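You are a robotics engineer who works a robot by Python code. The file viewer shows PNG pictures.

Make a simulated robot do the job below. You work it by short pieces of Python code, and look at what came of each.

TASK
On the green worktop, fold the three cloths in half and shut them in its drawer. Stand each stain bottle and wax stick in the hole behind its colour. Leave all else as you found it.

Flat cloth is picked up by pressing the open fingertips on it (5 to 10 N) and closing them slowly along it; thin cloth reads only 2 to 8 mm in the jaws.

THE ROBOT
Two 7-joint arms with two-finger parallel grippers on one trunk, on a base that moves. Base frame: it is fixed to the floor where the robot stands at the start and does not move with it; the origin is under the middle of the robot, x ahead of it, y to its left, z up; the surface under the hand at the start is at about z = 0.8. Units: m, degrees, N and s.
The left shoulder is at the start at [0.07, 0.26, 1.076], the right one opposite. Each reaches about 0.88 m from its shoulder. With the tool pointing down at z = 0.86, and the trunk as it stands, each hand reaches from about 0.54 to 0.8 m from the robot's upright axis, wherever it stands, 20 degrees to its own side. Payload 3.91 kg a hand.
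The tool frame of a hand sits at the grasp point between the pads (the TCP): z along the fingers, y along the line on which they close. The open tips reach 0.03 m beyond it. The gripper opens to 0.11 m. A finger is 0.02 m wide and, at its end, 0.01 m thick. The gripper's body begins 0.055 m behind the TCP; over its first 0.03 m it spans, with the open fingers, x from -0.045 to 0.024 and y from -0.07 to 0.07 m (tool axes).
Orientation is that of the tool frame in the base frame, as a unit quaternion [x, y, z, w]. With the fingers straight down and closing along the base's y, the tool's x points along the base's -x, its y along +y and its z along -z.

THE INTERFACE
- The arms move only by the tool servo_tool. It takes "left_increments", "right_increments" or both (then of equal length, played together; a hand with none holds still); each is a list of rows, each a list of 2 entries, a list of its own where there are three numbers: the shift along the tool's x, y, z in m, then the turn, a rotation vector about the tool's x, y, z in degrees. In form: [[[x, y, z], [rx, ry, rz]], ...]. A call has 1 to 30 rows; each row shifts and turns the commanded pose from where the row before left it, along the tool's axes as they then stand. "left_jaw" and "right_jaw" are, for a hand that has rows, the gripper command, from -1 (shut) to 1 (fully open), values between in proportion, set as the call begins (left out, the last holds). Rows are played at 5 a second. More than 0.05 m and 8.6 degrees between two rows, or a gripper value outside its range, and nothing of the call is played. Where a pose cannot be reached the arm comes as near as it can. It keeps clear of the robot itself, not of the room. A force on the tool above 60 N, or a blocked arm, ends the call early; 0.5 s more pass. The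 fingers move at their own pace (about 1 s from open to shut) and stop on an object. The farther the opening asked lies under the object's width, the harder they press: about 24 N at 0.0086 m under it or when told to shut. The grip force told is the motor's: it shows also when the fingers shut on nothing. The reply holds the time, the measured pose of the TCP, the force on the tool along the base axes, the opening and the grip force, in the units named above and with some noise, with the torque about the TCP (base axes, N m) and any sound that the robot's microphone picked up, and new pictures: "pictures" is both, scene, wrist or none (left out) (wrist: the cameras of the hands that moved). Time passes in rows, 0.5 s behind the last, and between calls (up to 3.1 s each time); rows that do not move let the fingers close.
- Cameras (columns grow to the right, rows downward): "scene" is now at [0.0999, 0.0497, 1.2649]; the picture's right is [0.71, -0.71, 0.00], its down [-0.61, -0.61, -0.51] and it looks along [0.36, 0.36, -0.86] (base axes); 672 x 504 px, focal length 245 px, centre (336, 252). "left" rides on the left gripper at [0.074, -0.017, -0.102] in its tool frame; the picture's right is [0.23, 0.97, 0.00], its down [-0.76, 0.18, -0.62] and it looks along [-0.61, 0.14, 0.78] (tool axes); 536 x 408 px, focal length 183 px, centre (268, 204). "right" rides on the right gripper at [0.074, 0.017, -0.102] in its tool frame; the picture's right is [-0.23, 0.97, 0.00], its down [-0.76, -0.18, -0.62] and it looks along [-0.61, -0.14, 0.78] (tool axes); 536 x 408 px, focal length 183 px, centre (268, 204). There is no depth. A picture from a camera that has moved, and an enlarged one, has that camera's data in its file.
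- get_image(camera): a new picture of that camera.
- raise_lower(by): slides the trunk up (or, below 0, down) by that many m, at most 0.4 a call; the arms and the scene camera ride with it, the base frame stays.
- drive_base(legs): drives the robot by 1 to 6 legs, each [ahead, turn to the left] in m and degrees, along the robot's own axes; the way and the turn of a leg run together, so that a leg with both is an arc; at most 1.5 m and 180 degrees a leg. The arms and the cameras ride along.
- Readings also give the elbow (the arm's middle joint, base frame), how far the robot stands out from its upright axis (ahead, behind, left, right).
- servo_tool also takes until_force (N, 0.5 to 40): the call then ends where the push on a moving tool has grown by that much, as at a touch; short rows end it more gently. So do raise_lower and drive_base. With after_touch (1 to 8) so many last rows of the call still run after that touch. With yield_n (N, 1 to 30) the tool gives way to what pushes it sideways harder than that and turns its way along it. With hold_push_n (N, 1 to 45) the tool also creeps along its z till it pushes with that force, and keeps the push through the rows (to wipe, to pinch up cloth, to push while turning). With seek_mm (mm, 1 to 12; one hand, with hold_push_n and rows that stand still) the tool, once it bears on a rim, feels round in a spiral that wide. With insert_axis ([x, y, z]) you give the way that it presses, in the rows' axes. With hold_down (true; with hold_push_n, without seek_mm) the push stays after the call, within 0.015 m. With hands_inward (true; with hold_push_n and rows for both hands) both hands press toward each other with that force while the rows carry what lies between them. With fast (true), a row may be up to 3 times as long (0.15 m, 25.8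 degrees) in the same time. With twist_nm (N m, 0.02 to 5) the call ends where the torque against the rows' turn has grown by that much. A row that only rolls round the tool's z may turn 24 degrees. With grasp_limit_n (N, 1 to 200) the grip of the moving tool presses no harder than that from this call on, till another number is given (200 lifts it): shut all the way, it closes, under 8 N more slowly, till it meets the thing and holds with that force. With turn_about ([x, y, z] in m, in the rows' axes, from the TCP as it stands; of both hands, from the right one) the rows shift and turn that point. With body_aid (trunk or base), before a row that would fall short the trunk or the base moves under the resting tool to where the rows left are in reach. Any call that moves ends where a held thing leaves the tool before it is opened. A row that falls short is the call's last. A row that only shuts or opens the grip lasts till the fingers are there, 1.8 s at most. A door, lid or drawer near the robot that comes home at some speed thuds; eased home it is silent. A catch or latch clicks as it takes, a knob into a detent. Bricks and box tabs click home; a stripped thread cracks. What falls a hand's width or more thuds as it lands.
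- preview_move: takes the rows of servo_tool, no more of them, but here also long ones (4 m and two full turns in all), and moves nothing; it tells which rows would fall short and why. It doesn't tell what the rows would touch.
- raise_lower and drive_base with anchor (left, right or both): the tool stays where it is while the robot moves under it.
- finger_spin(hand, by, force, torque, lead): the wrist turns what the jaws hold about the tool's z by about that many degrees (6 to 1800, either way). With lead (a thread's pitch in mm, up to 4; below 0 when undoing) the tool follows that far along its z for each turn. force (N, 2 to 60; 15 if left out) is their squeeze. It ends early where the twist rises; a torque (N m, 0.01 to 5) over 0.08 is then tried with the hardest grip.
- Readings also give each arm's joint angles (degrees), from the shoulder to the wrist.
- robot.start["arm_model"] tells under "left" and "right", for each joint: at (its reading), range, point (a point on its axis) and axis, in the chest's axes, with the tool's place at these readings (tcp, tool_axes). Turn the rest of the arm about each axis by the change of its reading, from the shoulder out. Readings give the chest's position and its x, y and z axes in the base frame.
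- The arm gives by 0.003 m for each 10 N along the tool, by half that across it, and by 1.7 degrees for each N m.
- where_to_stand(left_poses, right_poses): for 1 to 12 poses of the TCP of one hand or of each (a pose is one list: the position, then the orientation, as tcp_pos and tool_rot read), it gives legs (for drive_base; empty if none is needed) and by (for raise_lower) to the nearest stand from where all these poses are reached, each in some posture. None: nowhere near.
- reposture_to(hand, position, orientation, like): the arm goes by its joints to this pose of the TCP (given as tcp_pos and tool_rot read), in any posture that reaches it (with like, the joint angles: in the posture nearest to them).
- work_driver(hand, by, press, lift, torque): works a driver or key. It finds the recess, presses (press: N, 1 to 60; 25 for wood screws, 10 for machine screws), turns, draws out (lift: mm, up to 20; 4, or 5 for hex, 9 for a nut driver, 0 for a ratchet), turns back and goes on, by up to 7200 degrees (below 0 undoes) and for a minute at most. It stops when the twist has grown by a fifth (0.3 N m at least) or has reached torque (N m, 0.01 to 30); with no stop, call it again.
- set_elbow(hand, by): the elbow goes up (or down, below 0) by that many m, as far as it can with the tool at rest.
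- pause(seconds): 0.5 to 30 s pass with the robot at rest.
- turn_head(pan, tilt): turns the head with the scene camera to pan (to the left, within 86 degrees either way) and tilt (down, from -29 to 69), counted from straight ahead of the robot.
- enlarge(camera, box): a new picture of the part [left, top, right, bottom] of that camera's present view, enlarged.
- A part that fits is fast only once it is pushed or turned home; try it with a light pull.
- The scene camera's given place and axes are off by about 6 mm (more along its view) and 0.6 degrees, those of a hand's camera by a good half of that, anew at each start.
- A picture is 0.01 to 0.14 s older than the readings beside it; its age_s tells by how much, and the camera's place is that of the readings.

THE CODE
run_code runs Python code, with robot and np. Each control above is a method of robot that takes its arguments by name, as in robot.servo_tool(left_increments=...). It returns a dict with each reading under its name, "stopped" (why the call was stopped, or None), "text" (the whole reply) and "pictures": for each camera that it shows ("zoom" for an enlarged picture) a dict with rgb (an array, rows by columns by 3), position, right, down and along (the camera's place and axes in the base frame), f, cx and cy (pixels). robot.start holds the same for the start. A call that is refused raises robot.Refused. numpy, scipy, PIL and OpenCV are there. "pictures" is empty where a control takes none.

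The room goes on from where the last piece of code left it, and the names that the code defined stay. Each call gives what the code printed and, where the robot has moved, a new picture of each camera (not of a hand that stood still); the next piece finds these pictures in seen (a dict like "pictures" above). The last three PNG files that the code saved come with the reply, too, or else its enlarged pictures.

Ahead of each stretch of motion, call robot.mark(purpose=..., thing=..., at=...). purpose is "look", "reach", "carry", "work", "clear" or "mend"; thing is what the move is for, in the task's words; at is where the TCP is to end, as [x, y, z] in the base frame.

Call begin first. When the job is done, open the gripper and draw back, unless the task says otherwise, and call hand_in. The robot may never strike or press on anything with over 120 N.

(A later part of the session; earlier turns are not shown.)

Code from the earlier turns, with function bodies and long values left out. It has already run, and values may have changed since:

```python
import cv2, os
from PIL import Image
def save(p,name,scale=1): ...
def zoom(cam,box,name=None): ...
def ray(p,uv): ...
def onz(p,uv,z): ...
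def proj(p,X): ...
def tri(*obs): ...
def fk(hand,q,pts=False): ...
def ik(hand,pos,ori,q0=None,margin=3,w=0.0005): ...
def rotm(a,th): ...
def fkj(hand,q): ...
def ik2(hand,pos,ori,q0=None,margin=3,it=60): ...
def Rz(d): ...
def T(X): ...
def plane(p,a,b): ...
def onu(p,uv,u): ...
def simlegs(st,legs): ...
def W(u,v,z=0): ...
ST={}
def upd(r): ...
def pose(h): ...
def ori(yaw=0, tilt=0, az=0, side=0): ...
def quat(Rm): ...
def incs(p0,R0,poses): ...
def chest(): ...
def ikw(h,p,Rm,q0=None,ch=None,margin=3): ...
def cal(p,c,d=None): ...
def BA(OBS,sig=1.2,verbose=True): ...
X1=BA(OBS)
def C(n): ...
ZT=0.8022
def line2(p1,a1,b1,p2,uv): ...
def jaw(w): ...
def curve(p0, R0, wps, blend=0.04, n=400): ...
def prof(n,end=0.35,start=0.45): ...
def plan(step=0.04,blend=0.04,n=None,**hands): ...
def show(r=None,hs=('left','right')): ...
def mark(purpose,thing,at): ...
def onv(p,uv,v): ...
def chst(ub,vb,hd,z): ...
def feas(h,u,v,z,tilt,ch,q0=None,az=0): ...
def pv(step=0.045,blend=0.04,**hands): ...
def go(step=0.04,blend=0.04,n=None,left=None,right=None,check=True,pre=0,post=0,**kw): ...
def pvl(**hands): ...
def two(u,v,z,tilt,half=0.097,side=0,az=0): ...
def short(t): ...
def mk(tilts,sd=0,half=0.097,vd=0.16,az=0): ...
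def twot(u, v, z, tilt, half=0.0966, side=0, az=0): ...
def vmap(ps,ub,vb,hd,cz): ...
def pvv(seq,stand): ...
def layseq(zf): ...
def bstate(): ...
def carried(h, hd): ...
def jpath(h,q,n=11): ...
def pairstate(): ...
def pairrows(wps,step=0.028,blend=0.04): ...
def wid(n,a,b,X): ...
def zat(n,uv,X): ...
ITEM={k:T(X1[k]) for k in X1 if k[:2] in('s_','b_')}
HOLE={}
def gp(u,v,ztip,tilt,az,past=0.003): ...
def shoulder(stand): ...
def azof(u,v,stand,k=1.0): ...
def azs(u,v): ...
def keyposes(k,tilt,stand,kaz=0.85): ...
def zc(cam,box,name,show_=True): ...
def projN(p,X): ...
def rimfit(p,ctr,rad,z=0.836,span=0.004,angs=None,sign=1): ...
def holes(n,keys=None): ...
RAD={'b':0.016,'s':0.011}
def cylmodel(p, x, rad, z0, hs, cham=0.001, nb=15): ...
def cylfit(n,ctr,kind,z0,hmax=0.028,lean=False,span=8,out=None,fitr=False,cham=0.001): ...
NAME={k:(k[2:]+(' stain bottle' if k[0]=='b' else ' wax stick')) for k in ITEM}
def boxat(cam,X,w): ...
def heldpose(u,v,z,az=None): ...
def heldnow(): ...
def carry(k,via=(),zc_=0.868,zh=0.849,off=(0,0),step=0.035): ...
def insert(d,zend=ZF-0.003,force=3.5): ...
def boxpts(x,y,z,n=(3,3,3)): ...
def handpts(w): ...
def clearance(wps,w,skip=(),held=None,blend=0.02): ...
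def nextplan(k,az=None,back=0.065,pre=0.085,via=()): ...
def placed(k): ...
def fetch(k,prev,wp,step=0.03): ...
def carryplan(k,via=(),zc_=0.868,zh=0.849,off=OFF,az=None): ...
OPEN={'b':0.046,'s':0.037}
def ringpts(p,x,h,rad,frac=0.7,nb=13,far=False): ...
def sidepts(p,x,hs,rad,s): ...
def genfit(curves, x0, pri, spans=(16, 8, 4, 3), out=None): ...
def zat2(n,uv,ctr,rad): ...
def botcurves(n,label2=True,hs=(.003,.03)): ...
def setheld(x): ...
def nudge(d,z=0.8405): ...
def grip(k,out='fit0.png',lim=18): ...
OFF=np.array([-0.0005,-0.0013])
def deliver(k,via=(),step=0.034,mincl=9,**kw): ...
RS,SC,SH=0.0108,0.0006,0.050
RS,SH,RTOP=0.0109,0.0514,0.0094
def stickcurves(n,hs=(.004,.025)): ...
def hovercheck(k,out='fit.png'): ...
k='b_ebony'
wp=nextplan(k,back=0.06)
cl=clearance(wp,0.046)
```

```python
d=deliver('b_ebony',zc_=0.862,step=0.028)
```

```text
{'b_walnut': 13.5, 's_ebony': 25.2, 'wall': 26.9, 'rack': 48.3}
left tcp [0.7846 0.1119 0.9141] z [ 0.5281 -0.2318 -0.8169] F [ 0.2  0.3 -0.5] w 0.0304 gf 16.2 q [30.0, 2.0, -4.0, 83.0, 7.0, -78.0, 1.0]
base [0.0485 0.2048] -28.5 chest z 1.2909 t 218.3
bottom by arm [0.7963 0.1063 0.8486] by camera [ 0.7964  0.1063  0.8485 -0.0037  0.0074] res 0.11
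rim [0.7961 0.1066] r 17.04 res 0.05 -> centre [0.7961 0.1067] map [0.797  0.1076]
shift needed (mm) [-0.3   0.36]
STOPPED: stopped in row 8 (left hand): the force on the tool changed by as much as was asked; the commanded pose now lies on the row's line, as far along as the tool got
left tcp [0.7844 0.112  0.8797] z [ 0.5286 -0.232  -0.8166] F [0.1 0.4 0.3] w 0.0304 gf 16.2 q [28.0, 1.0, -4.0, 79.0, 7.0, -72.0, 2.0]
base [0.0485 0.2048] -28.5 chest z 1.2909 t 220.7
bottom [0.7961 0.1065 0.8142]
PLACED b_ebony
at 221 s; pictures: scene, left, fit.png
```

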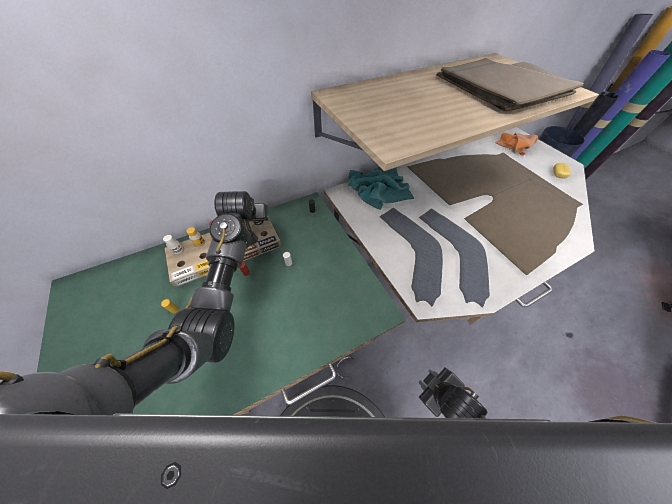

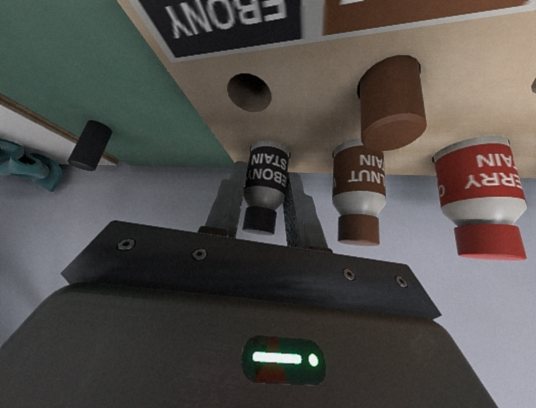

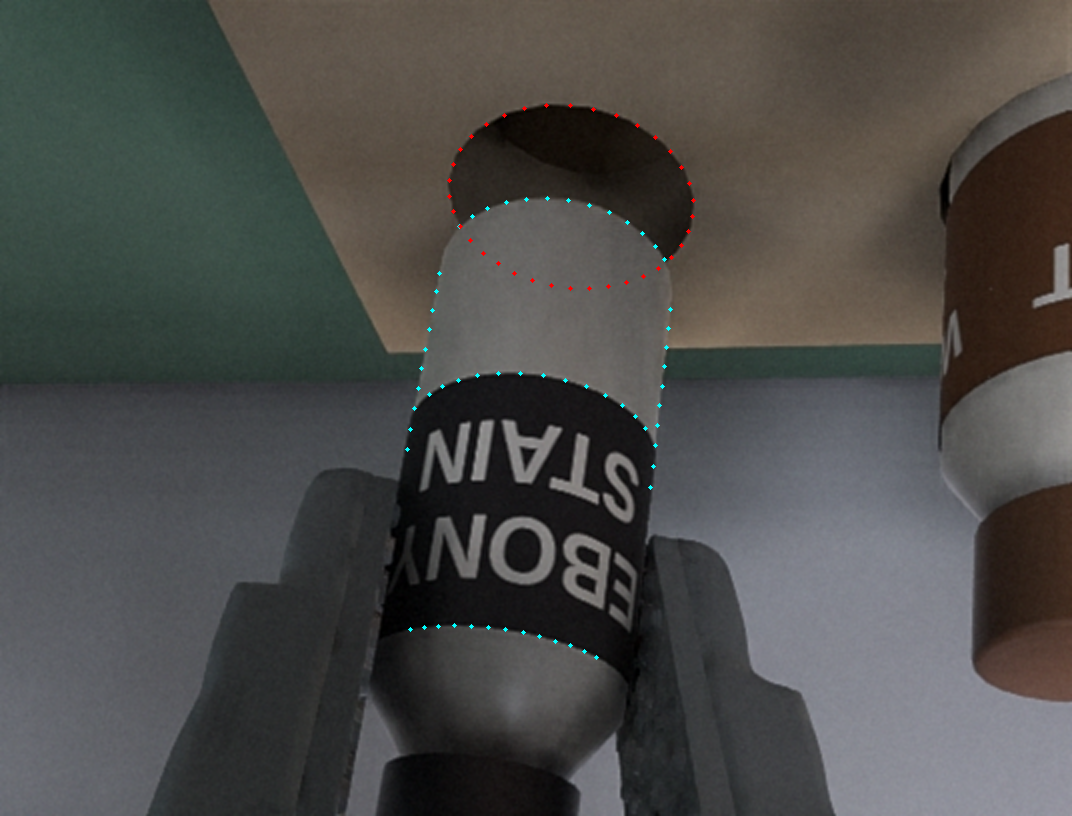

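```python
def fetch(k,prev,wp,step=0.03,w=None):
    mark('reach',NAME[k],wp[-1][0])
    r=go(left=wp,step=step,blend=0.02,pre=1,left_jaw=jaw(w or max(OPEN[k[0]],OPEN[prev[0]])))
    if r['stopped'] or np.linalg.norm(ST['left_force'])>2: raise RuntimeError('touch on the way')
    grip(k,lim=18 if k[0]=='b' else 14)
k='s_ebony'; wp=nextplan(k,back=0.07,pre=0.07)
cl=clearance(wp,0.045); print(cl); print(short(pv(left=wp,step=0.03,blend=0.02)))
assert min(cl.values())>3.5
fetch(k,'b_ebony',wp,w=0.045)
```

```text
{'b_walnut': 5.0, 'b_ebony': 5.5, 's_ebony': 10.2, 'rack': 13.2}
every row is in reach
left tcp [ 0.7844 -0.0885  0.8586] z [ 0.466  -0.3259 -0.8225] F [-0.1  0.1  0.3] w 0.0452 gf 0.1 q [56.0, -12.0, -12.0, 22.0, 4.0, -44.0, 8.0]
base [0.0485 0.2048] -28.5 chest z 1.2909 t 224.2
left tcp [ 0.7845 -0.088   0.8579] z [ 0.466  -0.3259 -0.8225] F [0.  0.  0.3] w 0.0208 gf 14.0 q [56.0, -12.0, -12.0, 22.0, 4.0, -44.0, 7.0]
base [0.0485 0.2048] -28.5 chest z 1.2909 t 226.1
held at [ 0.7942 -0.0952] res 0.14 in tool (mm) [21.7 -0.3 52.7]
at 226 s; pictures: scene, left, fit0.png
```

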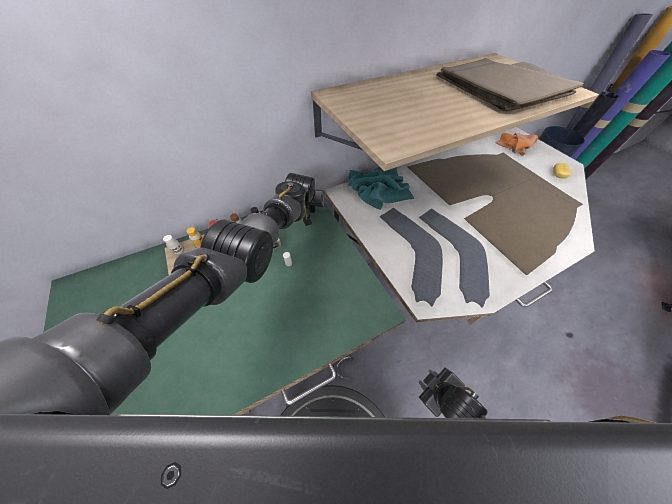

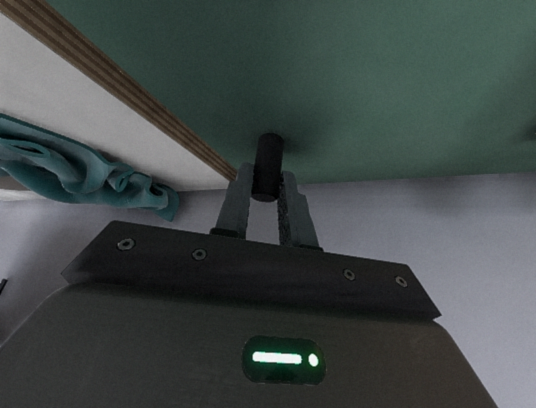

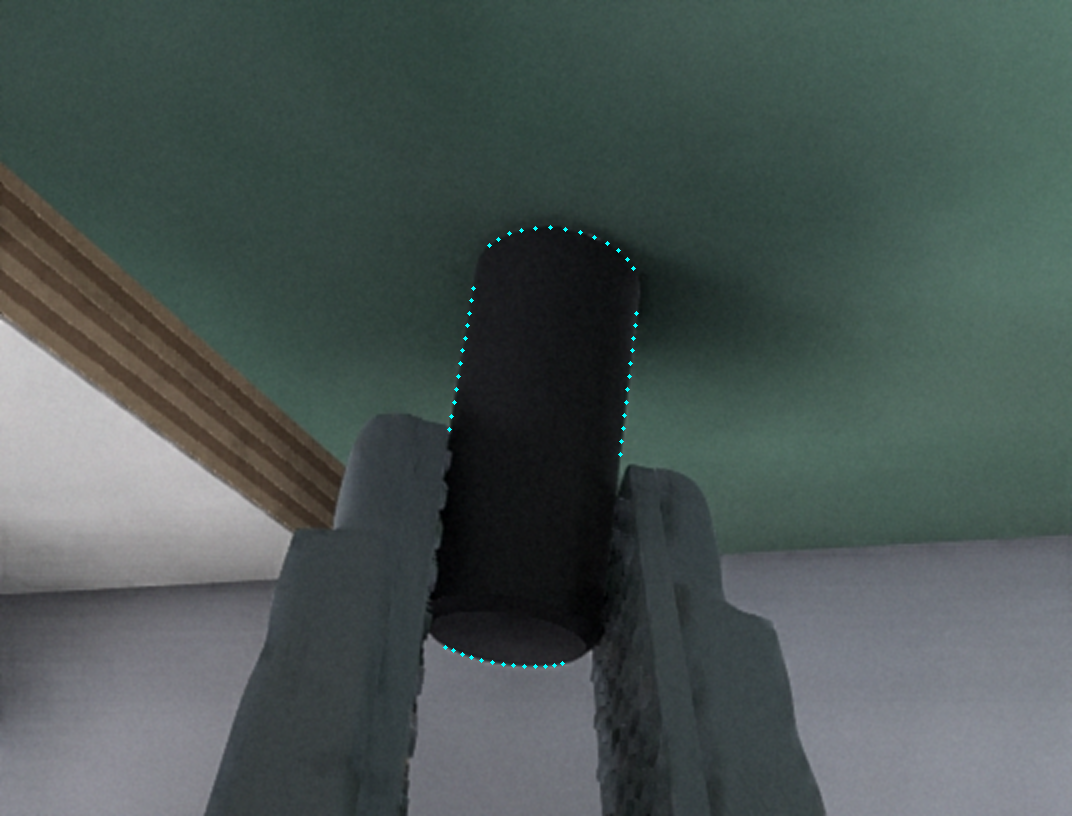

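```python
d=deliver('s_ebony',via=[(0.737,0.06)],zc_=0.858,step=0.03)
```

```text
{'b_ebony': 20.1, 's_walnut': 37.1, 'rack': 38.3, 'b_walnut': 44.6}
left tcp [0.7292 0.112  0.9048] z [ 0.5169 -0.2493 -0.8189] F [0.  0.  0.1] w 0.0208 gf 14.2 q [23.0, 2.0, -8.0, 94.0, 9.0, -81.0, 2.0]
base [0.0485 0.2048] -28.5 chest z 1.2909 t 228.8
bottom by arm [0.7403 0.1063 0.8492] by camera [ 0.7403  0.1061  0.8492 -0.0014  0.0094] res 0.21
rim [0.7403 0.1068] r 12.14 res 0.03 -> centre [0.7402 0.1068] map [0.741  0.1076]
shift needed (mm) [-0.09  0.74]
STOPPED: stopped in row 8 (left hand): the force on the tool changed by as much as was asked; the commanded pose now lies on the row's line, as far along as the tool got
left tcp [0.73   0.1122 0.8697] z [ 0.5169 -0.2493 -0.8189] F [-0.3  0.1  0.3] w 0.0208 gf 14.3 q [21.0, 1.0, -8.0, 89.0, 8.0, -75.0, 2.0]
base [0.0485 0.2048] -28.5 chest z 1.2909 t 231.2
bottom [0.741  0.1065 0.8141]
PLACED s_ebony
at 231 s; pictures: scene, left, fit.png
```

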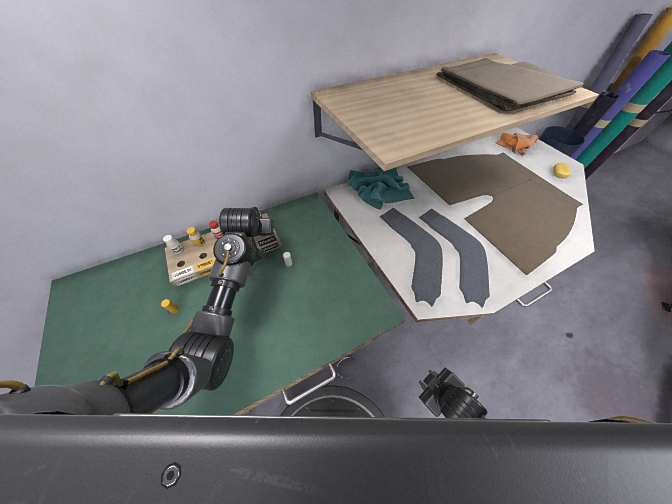

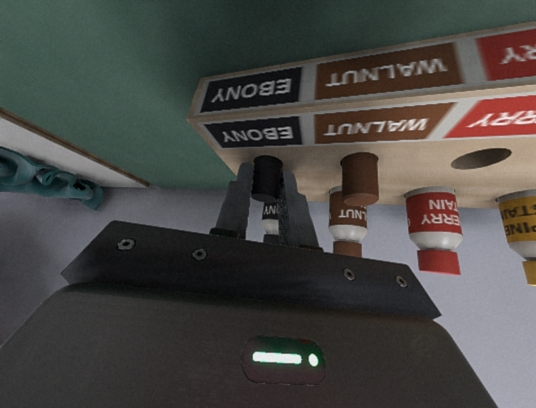

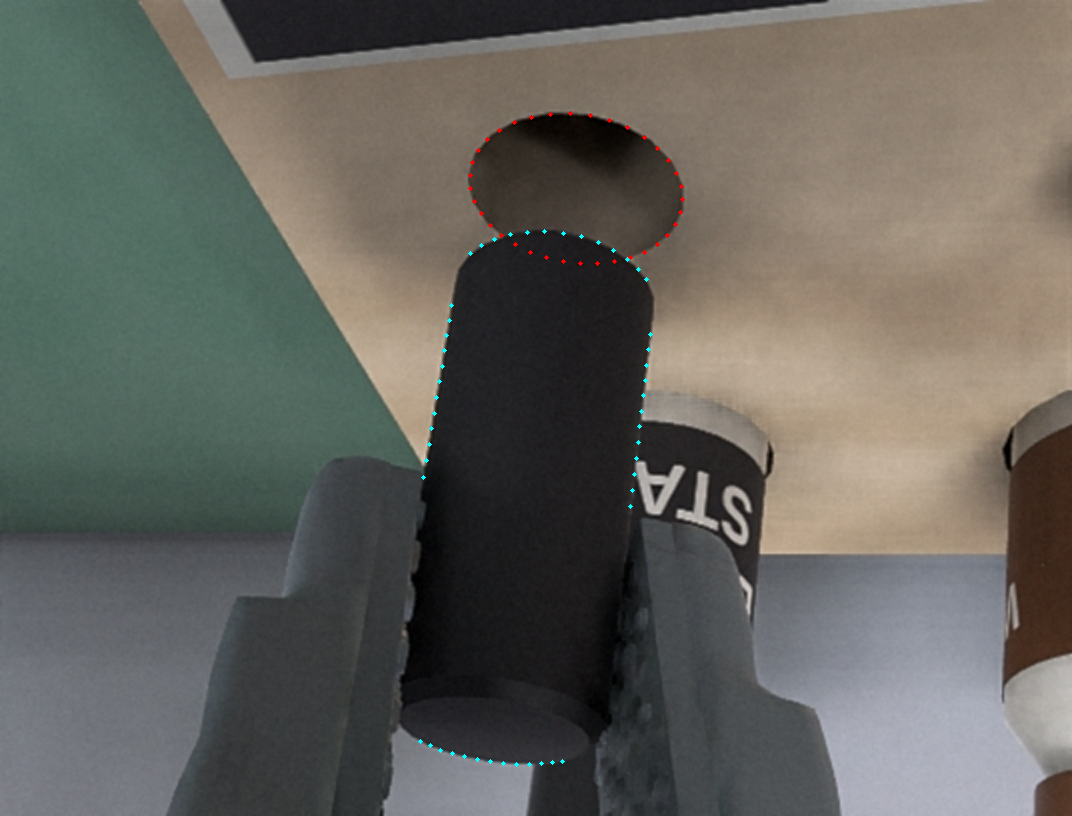

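```python
k='s_limed'; wp=nextplan(k,back=0.05,pre=0.055)
cl=clearance(wp,0.037); print(cl); print(short(pv(left=wp,step=0.028,blend=0.02)))
assert min(cl.values())>3.0
fetch(k,'s_ebony',wp,step=0.028)
```

```text
{'rack': 3.4, 's_limed': 6.2, 's_ebony': 6.9, 's_walnut': 13.5}
every row is in reach
left tcp [0.6017 0.0785 0.8588] z [ 0.4733 -0.3239 -0.8192] F [-0.   0.2  0. ] w 0.0368 gf 0.1 q [11.0, 6.0, -26.0, 105.0, 10.0, -79.0, 10.0]
base [0.0485 0.2048] -28.5 chest z 1.2909 t 234.3
left tcp [0.602  0.0785 0.8585] z [ 0.4741 -0.3222 -0.8194] F [0.1 0.1 0.2] w 0.0208 gf 13.1 q [11.0, 6.0, -26.0, 105.0, 10.0, -79.0, 10.0]
base [0.0485 0.2048] -28.5 chest z 1.2909 t 235.8
held at [0.6122 0.0715] res 0.22 in tool (mm) [22.1 -0.3 53.2]
at 236 s; pictures: scene, left, fit0.png
```

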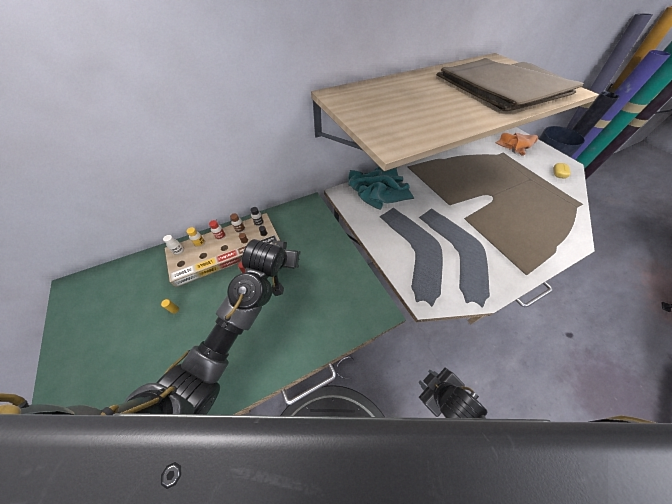

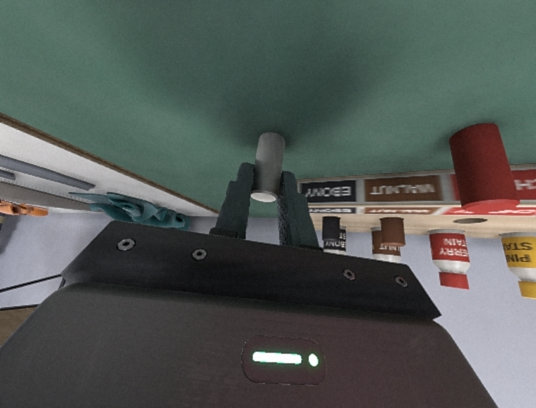

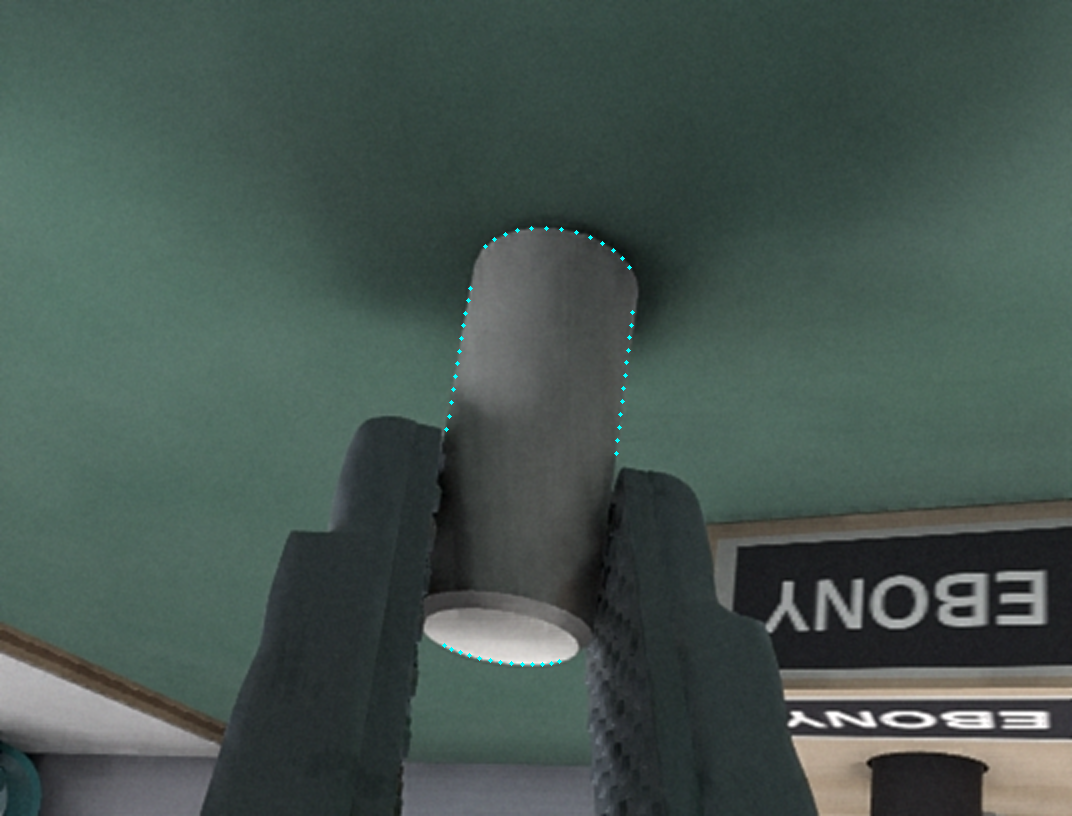

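```python
d=deliver('s_limed',via=[(0.69,0.20)],zc_=0.866,step=0.034)
```

```text
{'s_cherry': 27.4, 'b_limed': 27.8, 's_walnut': 36.7, 'rack': 38.9}
left tcp [0.7286 0.3717 0.9045] z [ 0.572  -0.0271 -0.8198] F [ 0.   0.4 -0.1] w 0.0208 gf 13.0 q [10.0, 6.0, 19.0, 110.0, 15.0, -86.0, -10.0]
base [0.0485 0.2048] -28.5 chest z 1.2909 t 239.2
bottom by arm [0.7409 0.3711 0.8482] by camera [ 0.7406  0.3714  0.8485 -0.0013 -0.0131] res 0.16
rim [0.7407 0.3702] r 12.14 res 0.03 -> centre [0.7405 0.3702] map [0.741  0.3716]
shift needed (mm) [-0.09 -1.21]
STOPPED: stopped in row 8 (left hand): the force on the tool changed by as much as was asked; the commanded pose now lies on the row's line, as far along as the tool got
left tcp [0.7287 0.3706 0.8704] z [ 0.5717 -0.029  -0.8199] F [-0.2  0.4  0.3] w 0.0208 gf 13.3 q [9.0, 3.0, 22.0, 105.0, 14.0, -80.0, -12.0]
base [0.0485 0.2048] -28.5 chest z 1.2909 t 241.6
bottom [0.741  0.3698 0.8141]
PLACED s_limed
at 242 s; pictures: scene, left, fit.png
```

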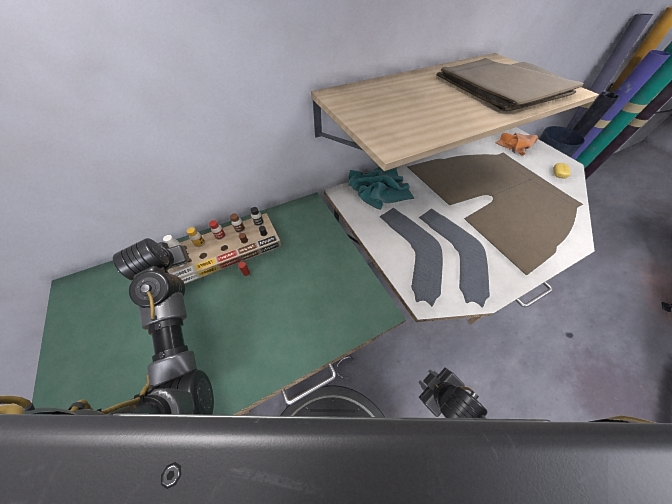

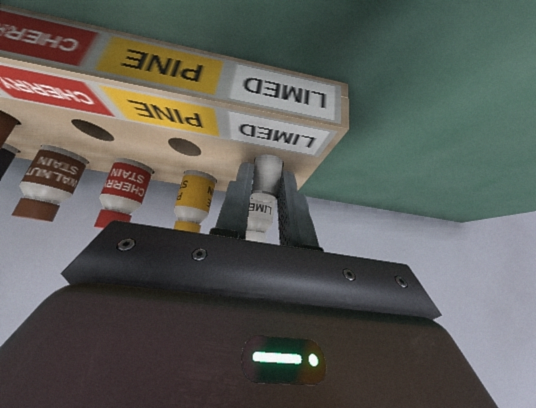

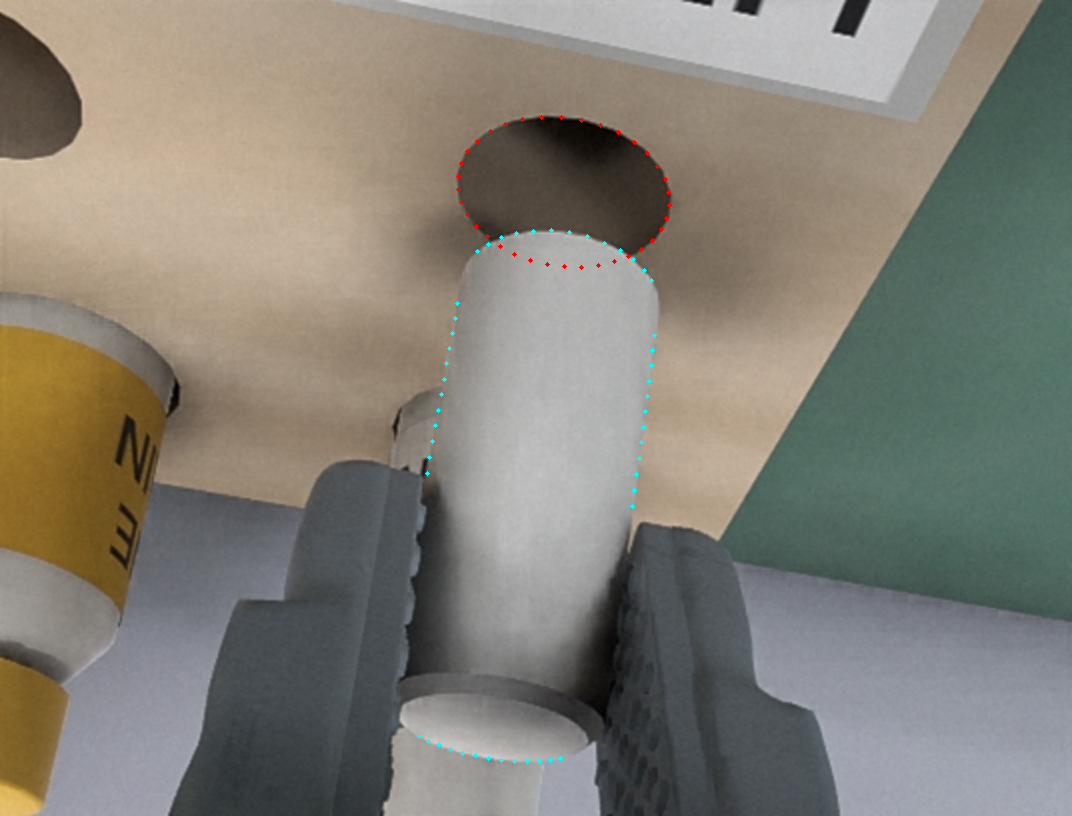

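```python
k='s_pine'; wp=nextplan(k,back=0.05,pre=0.05)
cl=clearance(wp,0.037); print(cl); t=short(pv(left=wp,step=0.028,blend=0.02)); print(t, 'elbow',T(np.array(ST['left_elbow'])))
assert min(cl.values())>3.0
fetch(k,'s_limed',wp,step=0.028); print('elbow',T(np.array(ST['left_elbow'])))
```

```text
{'rack': 4.0, 's_limed': 5.8, 's_pine': 6.2, 'b_limed': 28.9}
every row is in reach elbow [0.3286 0.3882 0.923 ]
left tcp [0.6005 0.4183 0.8592] z [ 0.569   0.0301 -0.8218] F [-0.2  0.3  0.1] w 0.0368 gf 0.1 q [-10.0, -2.0, 23.0, 125.0, 20.0, -80.0, -12.0]
base [0.0485 0.2048] -28.5 chest z 1.2909 t 244.9
left tcp [0.6005 0.4178 0.8589] z [ 0.5693  0.0308 -0.8215] F [-0.1  0.2  0. ] w 0.0208 gf 12.5 q [-10.0, -2.0, 23.0, 125.0, 20.0, -80.0, -12.0]
base [0.0485 0.2048] -28.5 chest z 1.2909 t 246.5
held at [0.6143 0.4187] res 0.42 in tool (mm) [20.9 -0.1 54.5]
elbow [0.2023 0.4159 0.913 ]
at 247 s; pictures: scene, left, fit0.png
```

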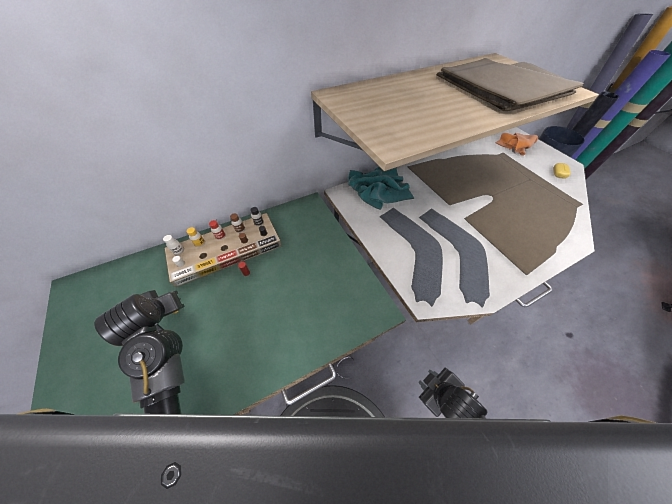

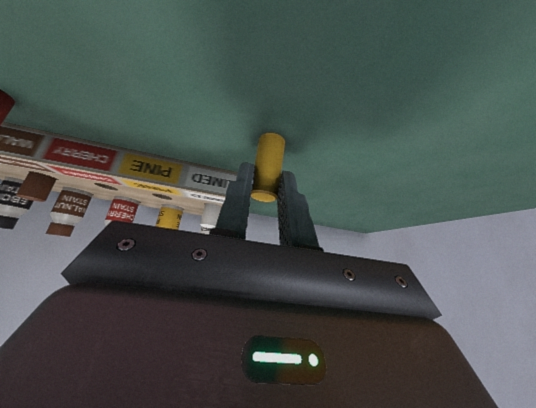

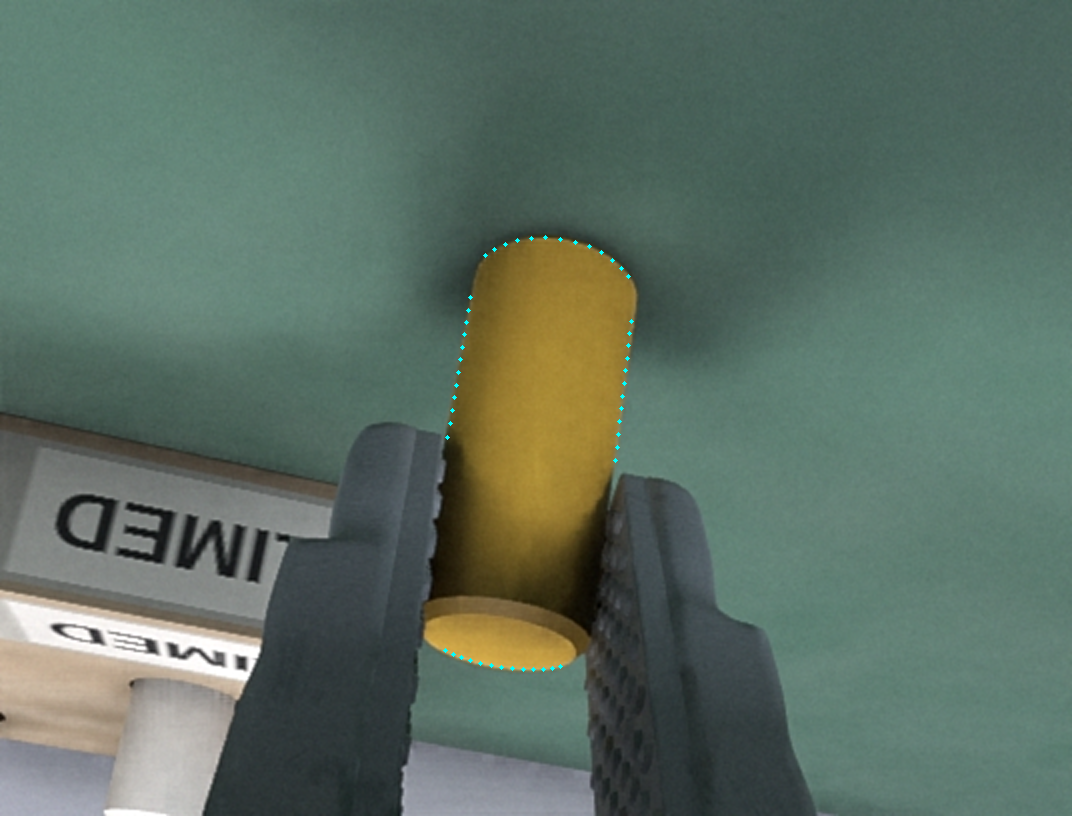

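```python
d=deliver('s_pine',zc_=0.86,step=0.028)
```

```text
{'b_pine': 28.1, 's_limed': 28.4, 'rack': 39.2, 'b_limed': 48.1}
left tcp [0.7259 0.3061 0.9066] z [ 0.5648 -0.0904 -0.8203] F [-0.3  0.2  0.1] w 0.0208 gf 13.5 q [11.0, 7.0, 10.0, 109.0, 16.0, -86.0, -7.0]
base [0.0485 0.2048] -28.5 chest z 1.2909 t 249.2
bottom by arm [0.7398 0.304  0.8499] by camera [ 0.7392  0.3044  0.8501 -0.0031 -0.0131] res 0.16
rim [0.7406 0.3043] r 12.14 res 0.04 -> centre [0.7405 0.3043] map [0.741  0.3056]
shift needed (mm) [ 1.27 -0.11]
STOPPED: stopped in row 8 (left hand): the force on the tool changed by as much as was asked; the commanded pose now lies on the row's line, as far along as the tool got
left tcp [0.7273 0.3063 0.8708] z [ 0.5648 -0.0904 -0.8203] F [0.1 0.3 0.2] w 0.0208 gf 13.6 q [10.0, 4.0, 13.0, 104.0, 14.0, -80.0, -9.0]
base [0.0485 0.2048] -28.5 chest z 1.2908 t 251.6
bottom [0.7412 0.3042 0.8141]
PLACED s_pine
at 252 s; pictures: scene, left, fit.png
```

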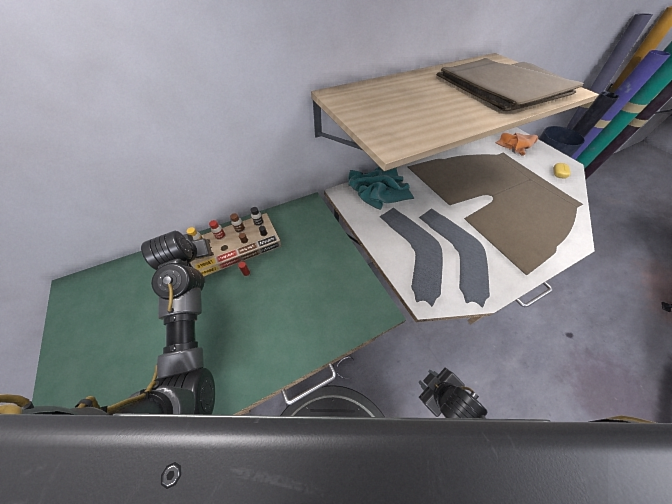

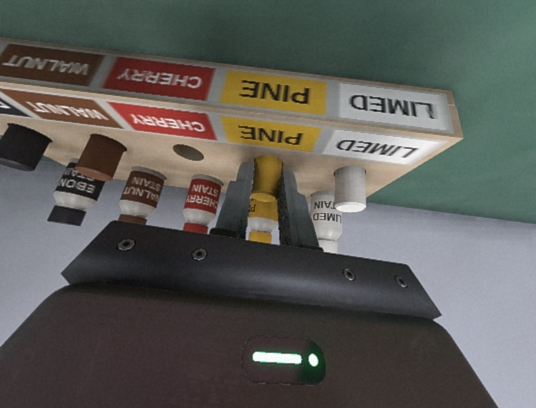

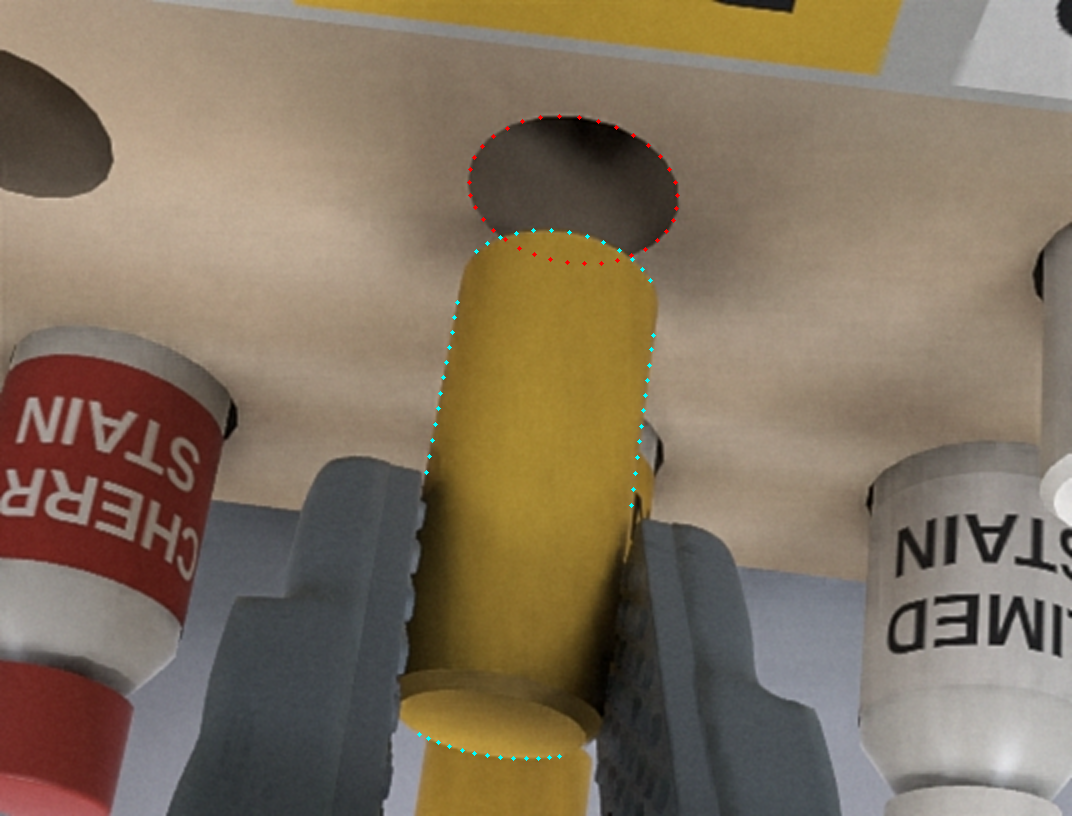

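```python
k='s_cherry'; wp=nextplan(k,back=0.05,pre=0.055)
cl=clearance(wp,0.037); print(cl); t=short(pv(left=wp,step=0.028,blend=0.02)); print(t)
assert min(cl.values())>3.0
fetch(k,'s_pine',wp,step=0.028)
```

```text
{'rack': 4.4, 's_pine': 6.1, 's_cherry': 6.1, 's_limed': 19.1}
every row is in reach
left tcp [0.6271 0.2088 0.8588] z [ 0.5314 -0.2198 -0.8181] F [-0.   0.2  0.2] w 0.0368 gf 0.1 q [1.0, 7.0, -8.0, 114.0, 12.0, -80.0, 4.0]
base [0.0485 0.2048] -28.5 chest z 1.2909 t 254.7
left tcp [0.6276 0.2094 0.8587] z [ 0.5314 -0.2198 -0.8181] F [-0.1  0.7  0.3] w 0.0208 gf 13.1 q [1.0, 7.0, -8.0, 114.0, 12.0, -80.0, 4.0]
base [0.0485 0.2048] -28.5 chest z 1.2909 t 256.3
held at [0.6395 0.204 ] res 0.22 in tool (mm) [21.8 -0.3 53.7]
at 256 s; pictures: scene, left, fit0.png
```

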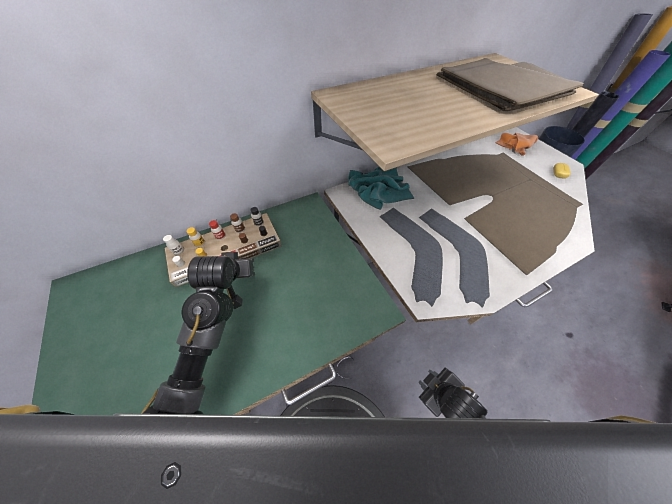

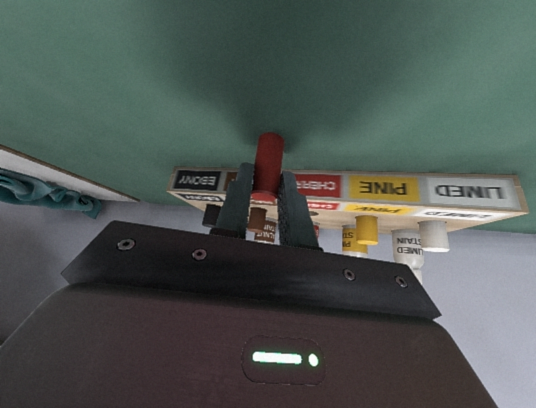

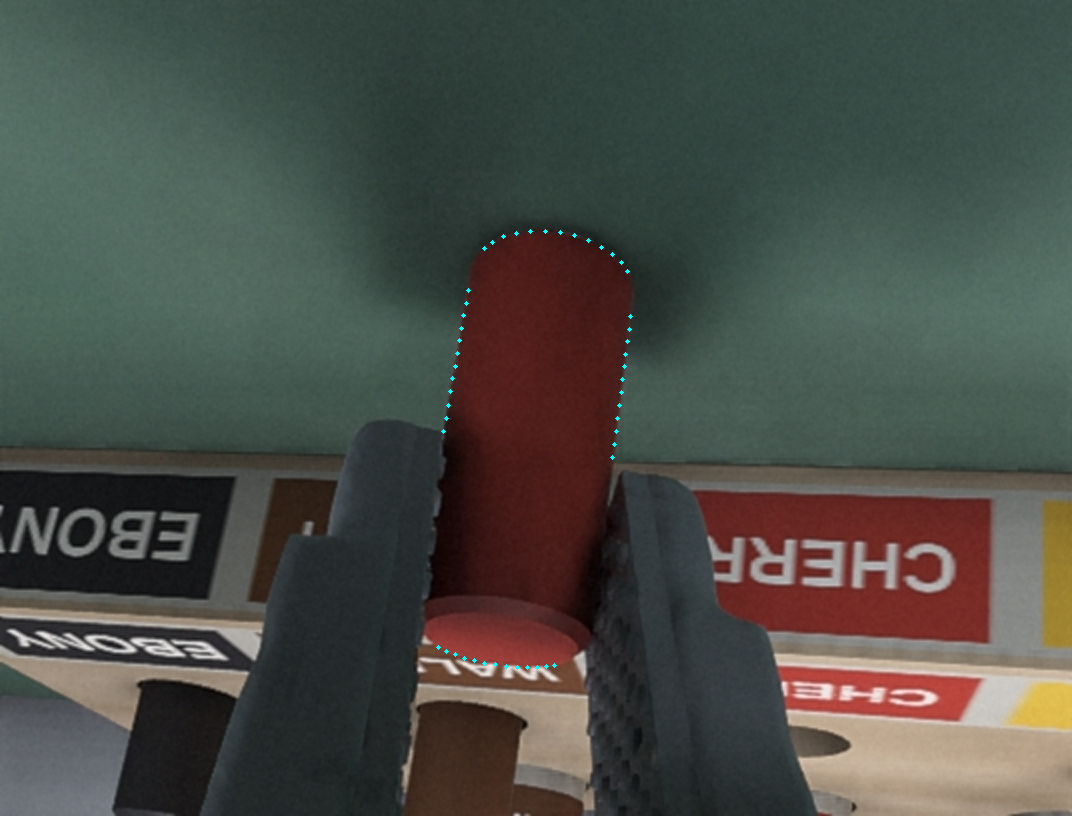

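```python
d=deliver('s_cherry',zc_=0.86,step=0.025)
```

```text
{'b_cherry': 26.1, 'rack': 31.2, 's_pine': 35.9, 's_walnut': 36.2}
left tcp [0.7273 0.2416 0.9063] z [ 0.5523 -0.1441 -0.8211] F [-0.2  0.2 -0.1] w 0.0208 gf 13.3 q [14.0, 6.0, 3.0, 105.0, 12.0, -86.0, -1.0]
base [0.0485 0.2048] -28.5 chest z 1.2909 t 258.5
bottom by arm [0.7395 0.2381 0.8497] by camera [ 0.7398  0.238   0.8499 -0.0039  0.003 ] res 0.23
rim [0.7406 0.2385] r 12.12 res 0.03 -> centre [0.7405 0.2385] map [0.741  0.2396]
shift needed (mm) [0.69 0.43]
STOPPED: stopped in row 8 (left hand): the force on the tool changed by as much as was asked; the commanded pose now lies on the row's line, as far along as the tool got
left tcp [0.7279 0.2425 0.8707] z [ 0.5523 -0.1441 -0.8211] F [0.2 0.2 0.4] w 0.0208 gf 13.2 q [13.0, 4.0, 5.0, 101.0, 11.0, -79.0, -2.0]
base [0.0485 0.2048] -28.5 chest z 1.2908 t 260.8
bottom [0.7401 0.2389 0.8141]
PLACED s_cherry
at 261 s; pictures: scene, left, fit.png
```

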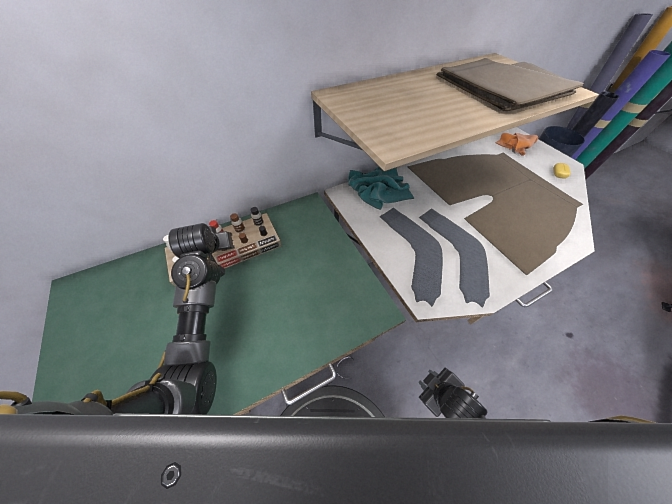

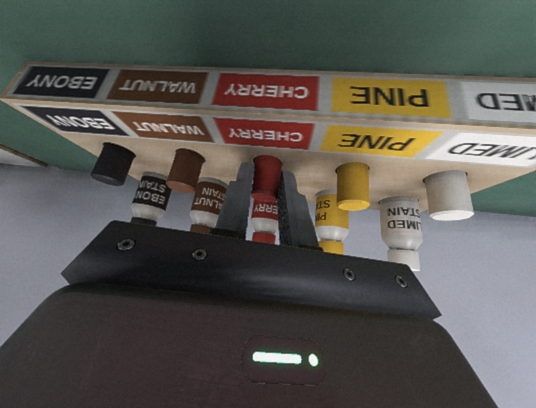

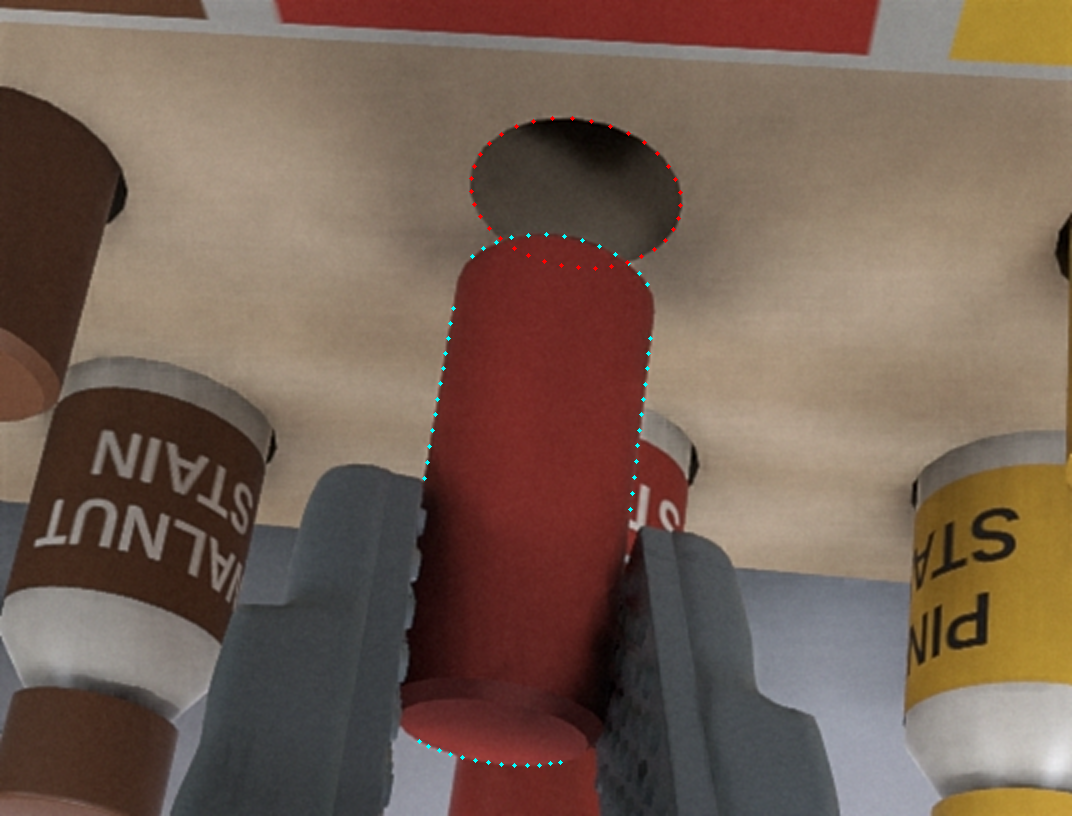

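```python
p,o=pose('left')
w1=[(p-0.06*o[:,2],o)]
end=(W(0.56,0.31,0.93),ori(0,45,-14))
print(clearance(w1+[end],0.037),short(pv(left=w1+[end],step=0.03,blend=0.02)))
mark('clear','the cherry wax stick',end[0])
r=go(left=w1,step=0.025,pre=1,left_jaw=jaw(0.037))
r=go(left=[end],right=[pose('right')],step=0.035,left_jaw=1,right_jaw=1)
zc('scene',[155,190,295,295],'z1'); zc('scene',[240,320,400,440],'z2')
```

```text
{'rack': 4.3, 's_cherry': 7.0, 's_pine': 17.0, 's_walnut': 22.9} every row is in reach
left tcp [0.6948 0.2512 0.9195] z [ 0.5523 -0.1441 -0.8211] F [-0.1  0.2 -0.1] w 0.0368 gf 0.1 q [10.0, 8.0, 0.0, 113.0, 14.0, -90.0, 1.0]
base [0.0485 0.2048] -28.5 chest z 1.2909 t 262.4
left tcp [0.5597 0.3096 0.9293] z [ 0.6897 -0.1709 -0.7036] F [-0.   0.2  0.3] w 0.11 gf 0.0 q [-12.0, 33.0, -4.0, 140.0, -37.0, -82.0, 77.0]
right tcp [ 0.1242 -0.1636  0.6591] z [ 0.3718 -0.1995 -0.9066] F [-0.2 -0.1 -0.1] w 0.1096 gf 0.1 q [-14.0, 43.0, -58.0, 105.0, 23.0, -48.0, 4.0]
base [0.0485 0.2048] -28.5 chest z 1.2911 t 264.3
at 264 s; pictures: scene, right, left, z1.png, z2.png
```

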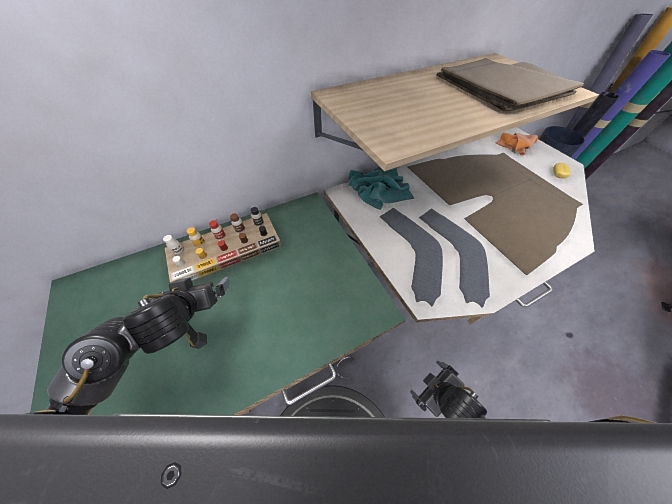

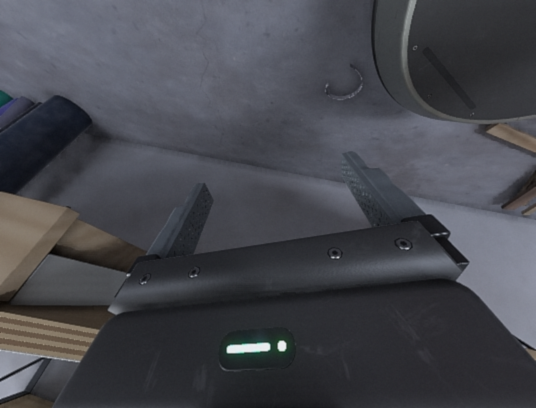

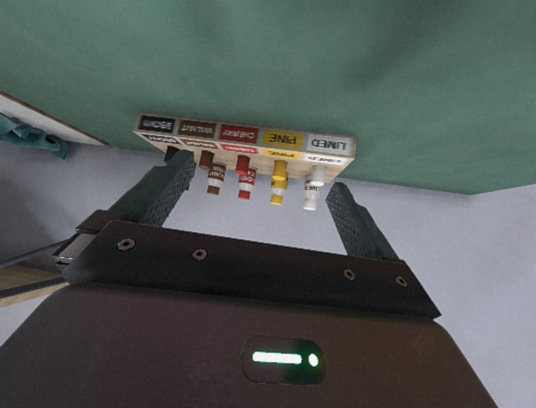

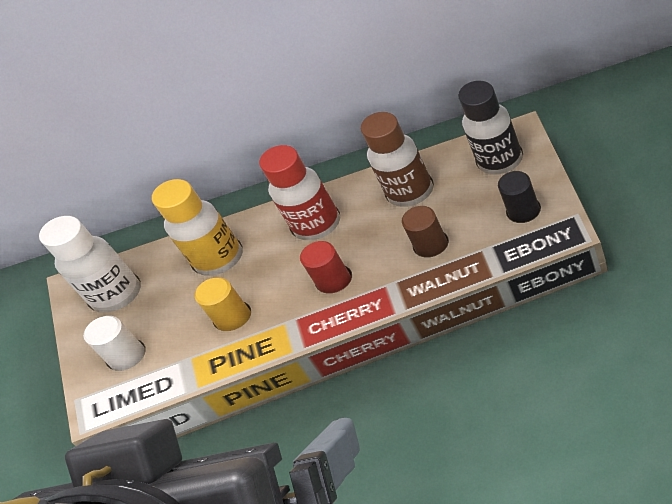

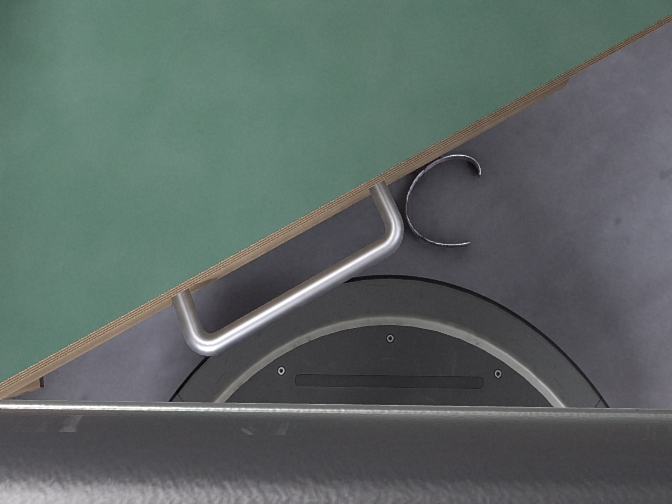

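```python
print('handle bar',T(onz(C('z2'),(300,296),0.728)),'(was u 0.258)')
print('rack back corners',T(onz(C('z1'),(536,112),0.836)),T(onz(C('z1'),(47,276),0.836)),'were',T(X1['rbr']),T(X1['rbl']))
print('strap end',T(onz(C('z2'),(469,243),0.012)),'was',T(X1['ring1']))
print('left elbow',T(np.array(ST['left_elbow'])),ST['left_force'],ST['right_force'])
```

```text
handle bar [0.2577 0.1585 0.728 ] (was u 0.258)
rack back corners [0.8277 0.0692 0.836 ] [0.8303 0.4087 0.836 ] were [0.8296 0.0694 0.8353] [0.8295 0.4099 0.8348]
strap end [ 0.3014 -0.043   0.012 ] was [ 0.3004 -0.0444  0.0158]
left elbow [0.3001 0.5967 0.972 ] [-0.1, 0.2, 0.3] [-0.2, -0.2, -0.1]
at 264 s; pictures: none, as the robot has not moved
```

Request:
hand_in()

```text
Handed in.
```

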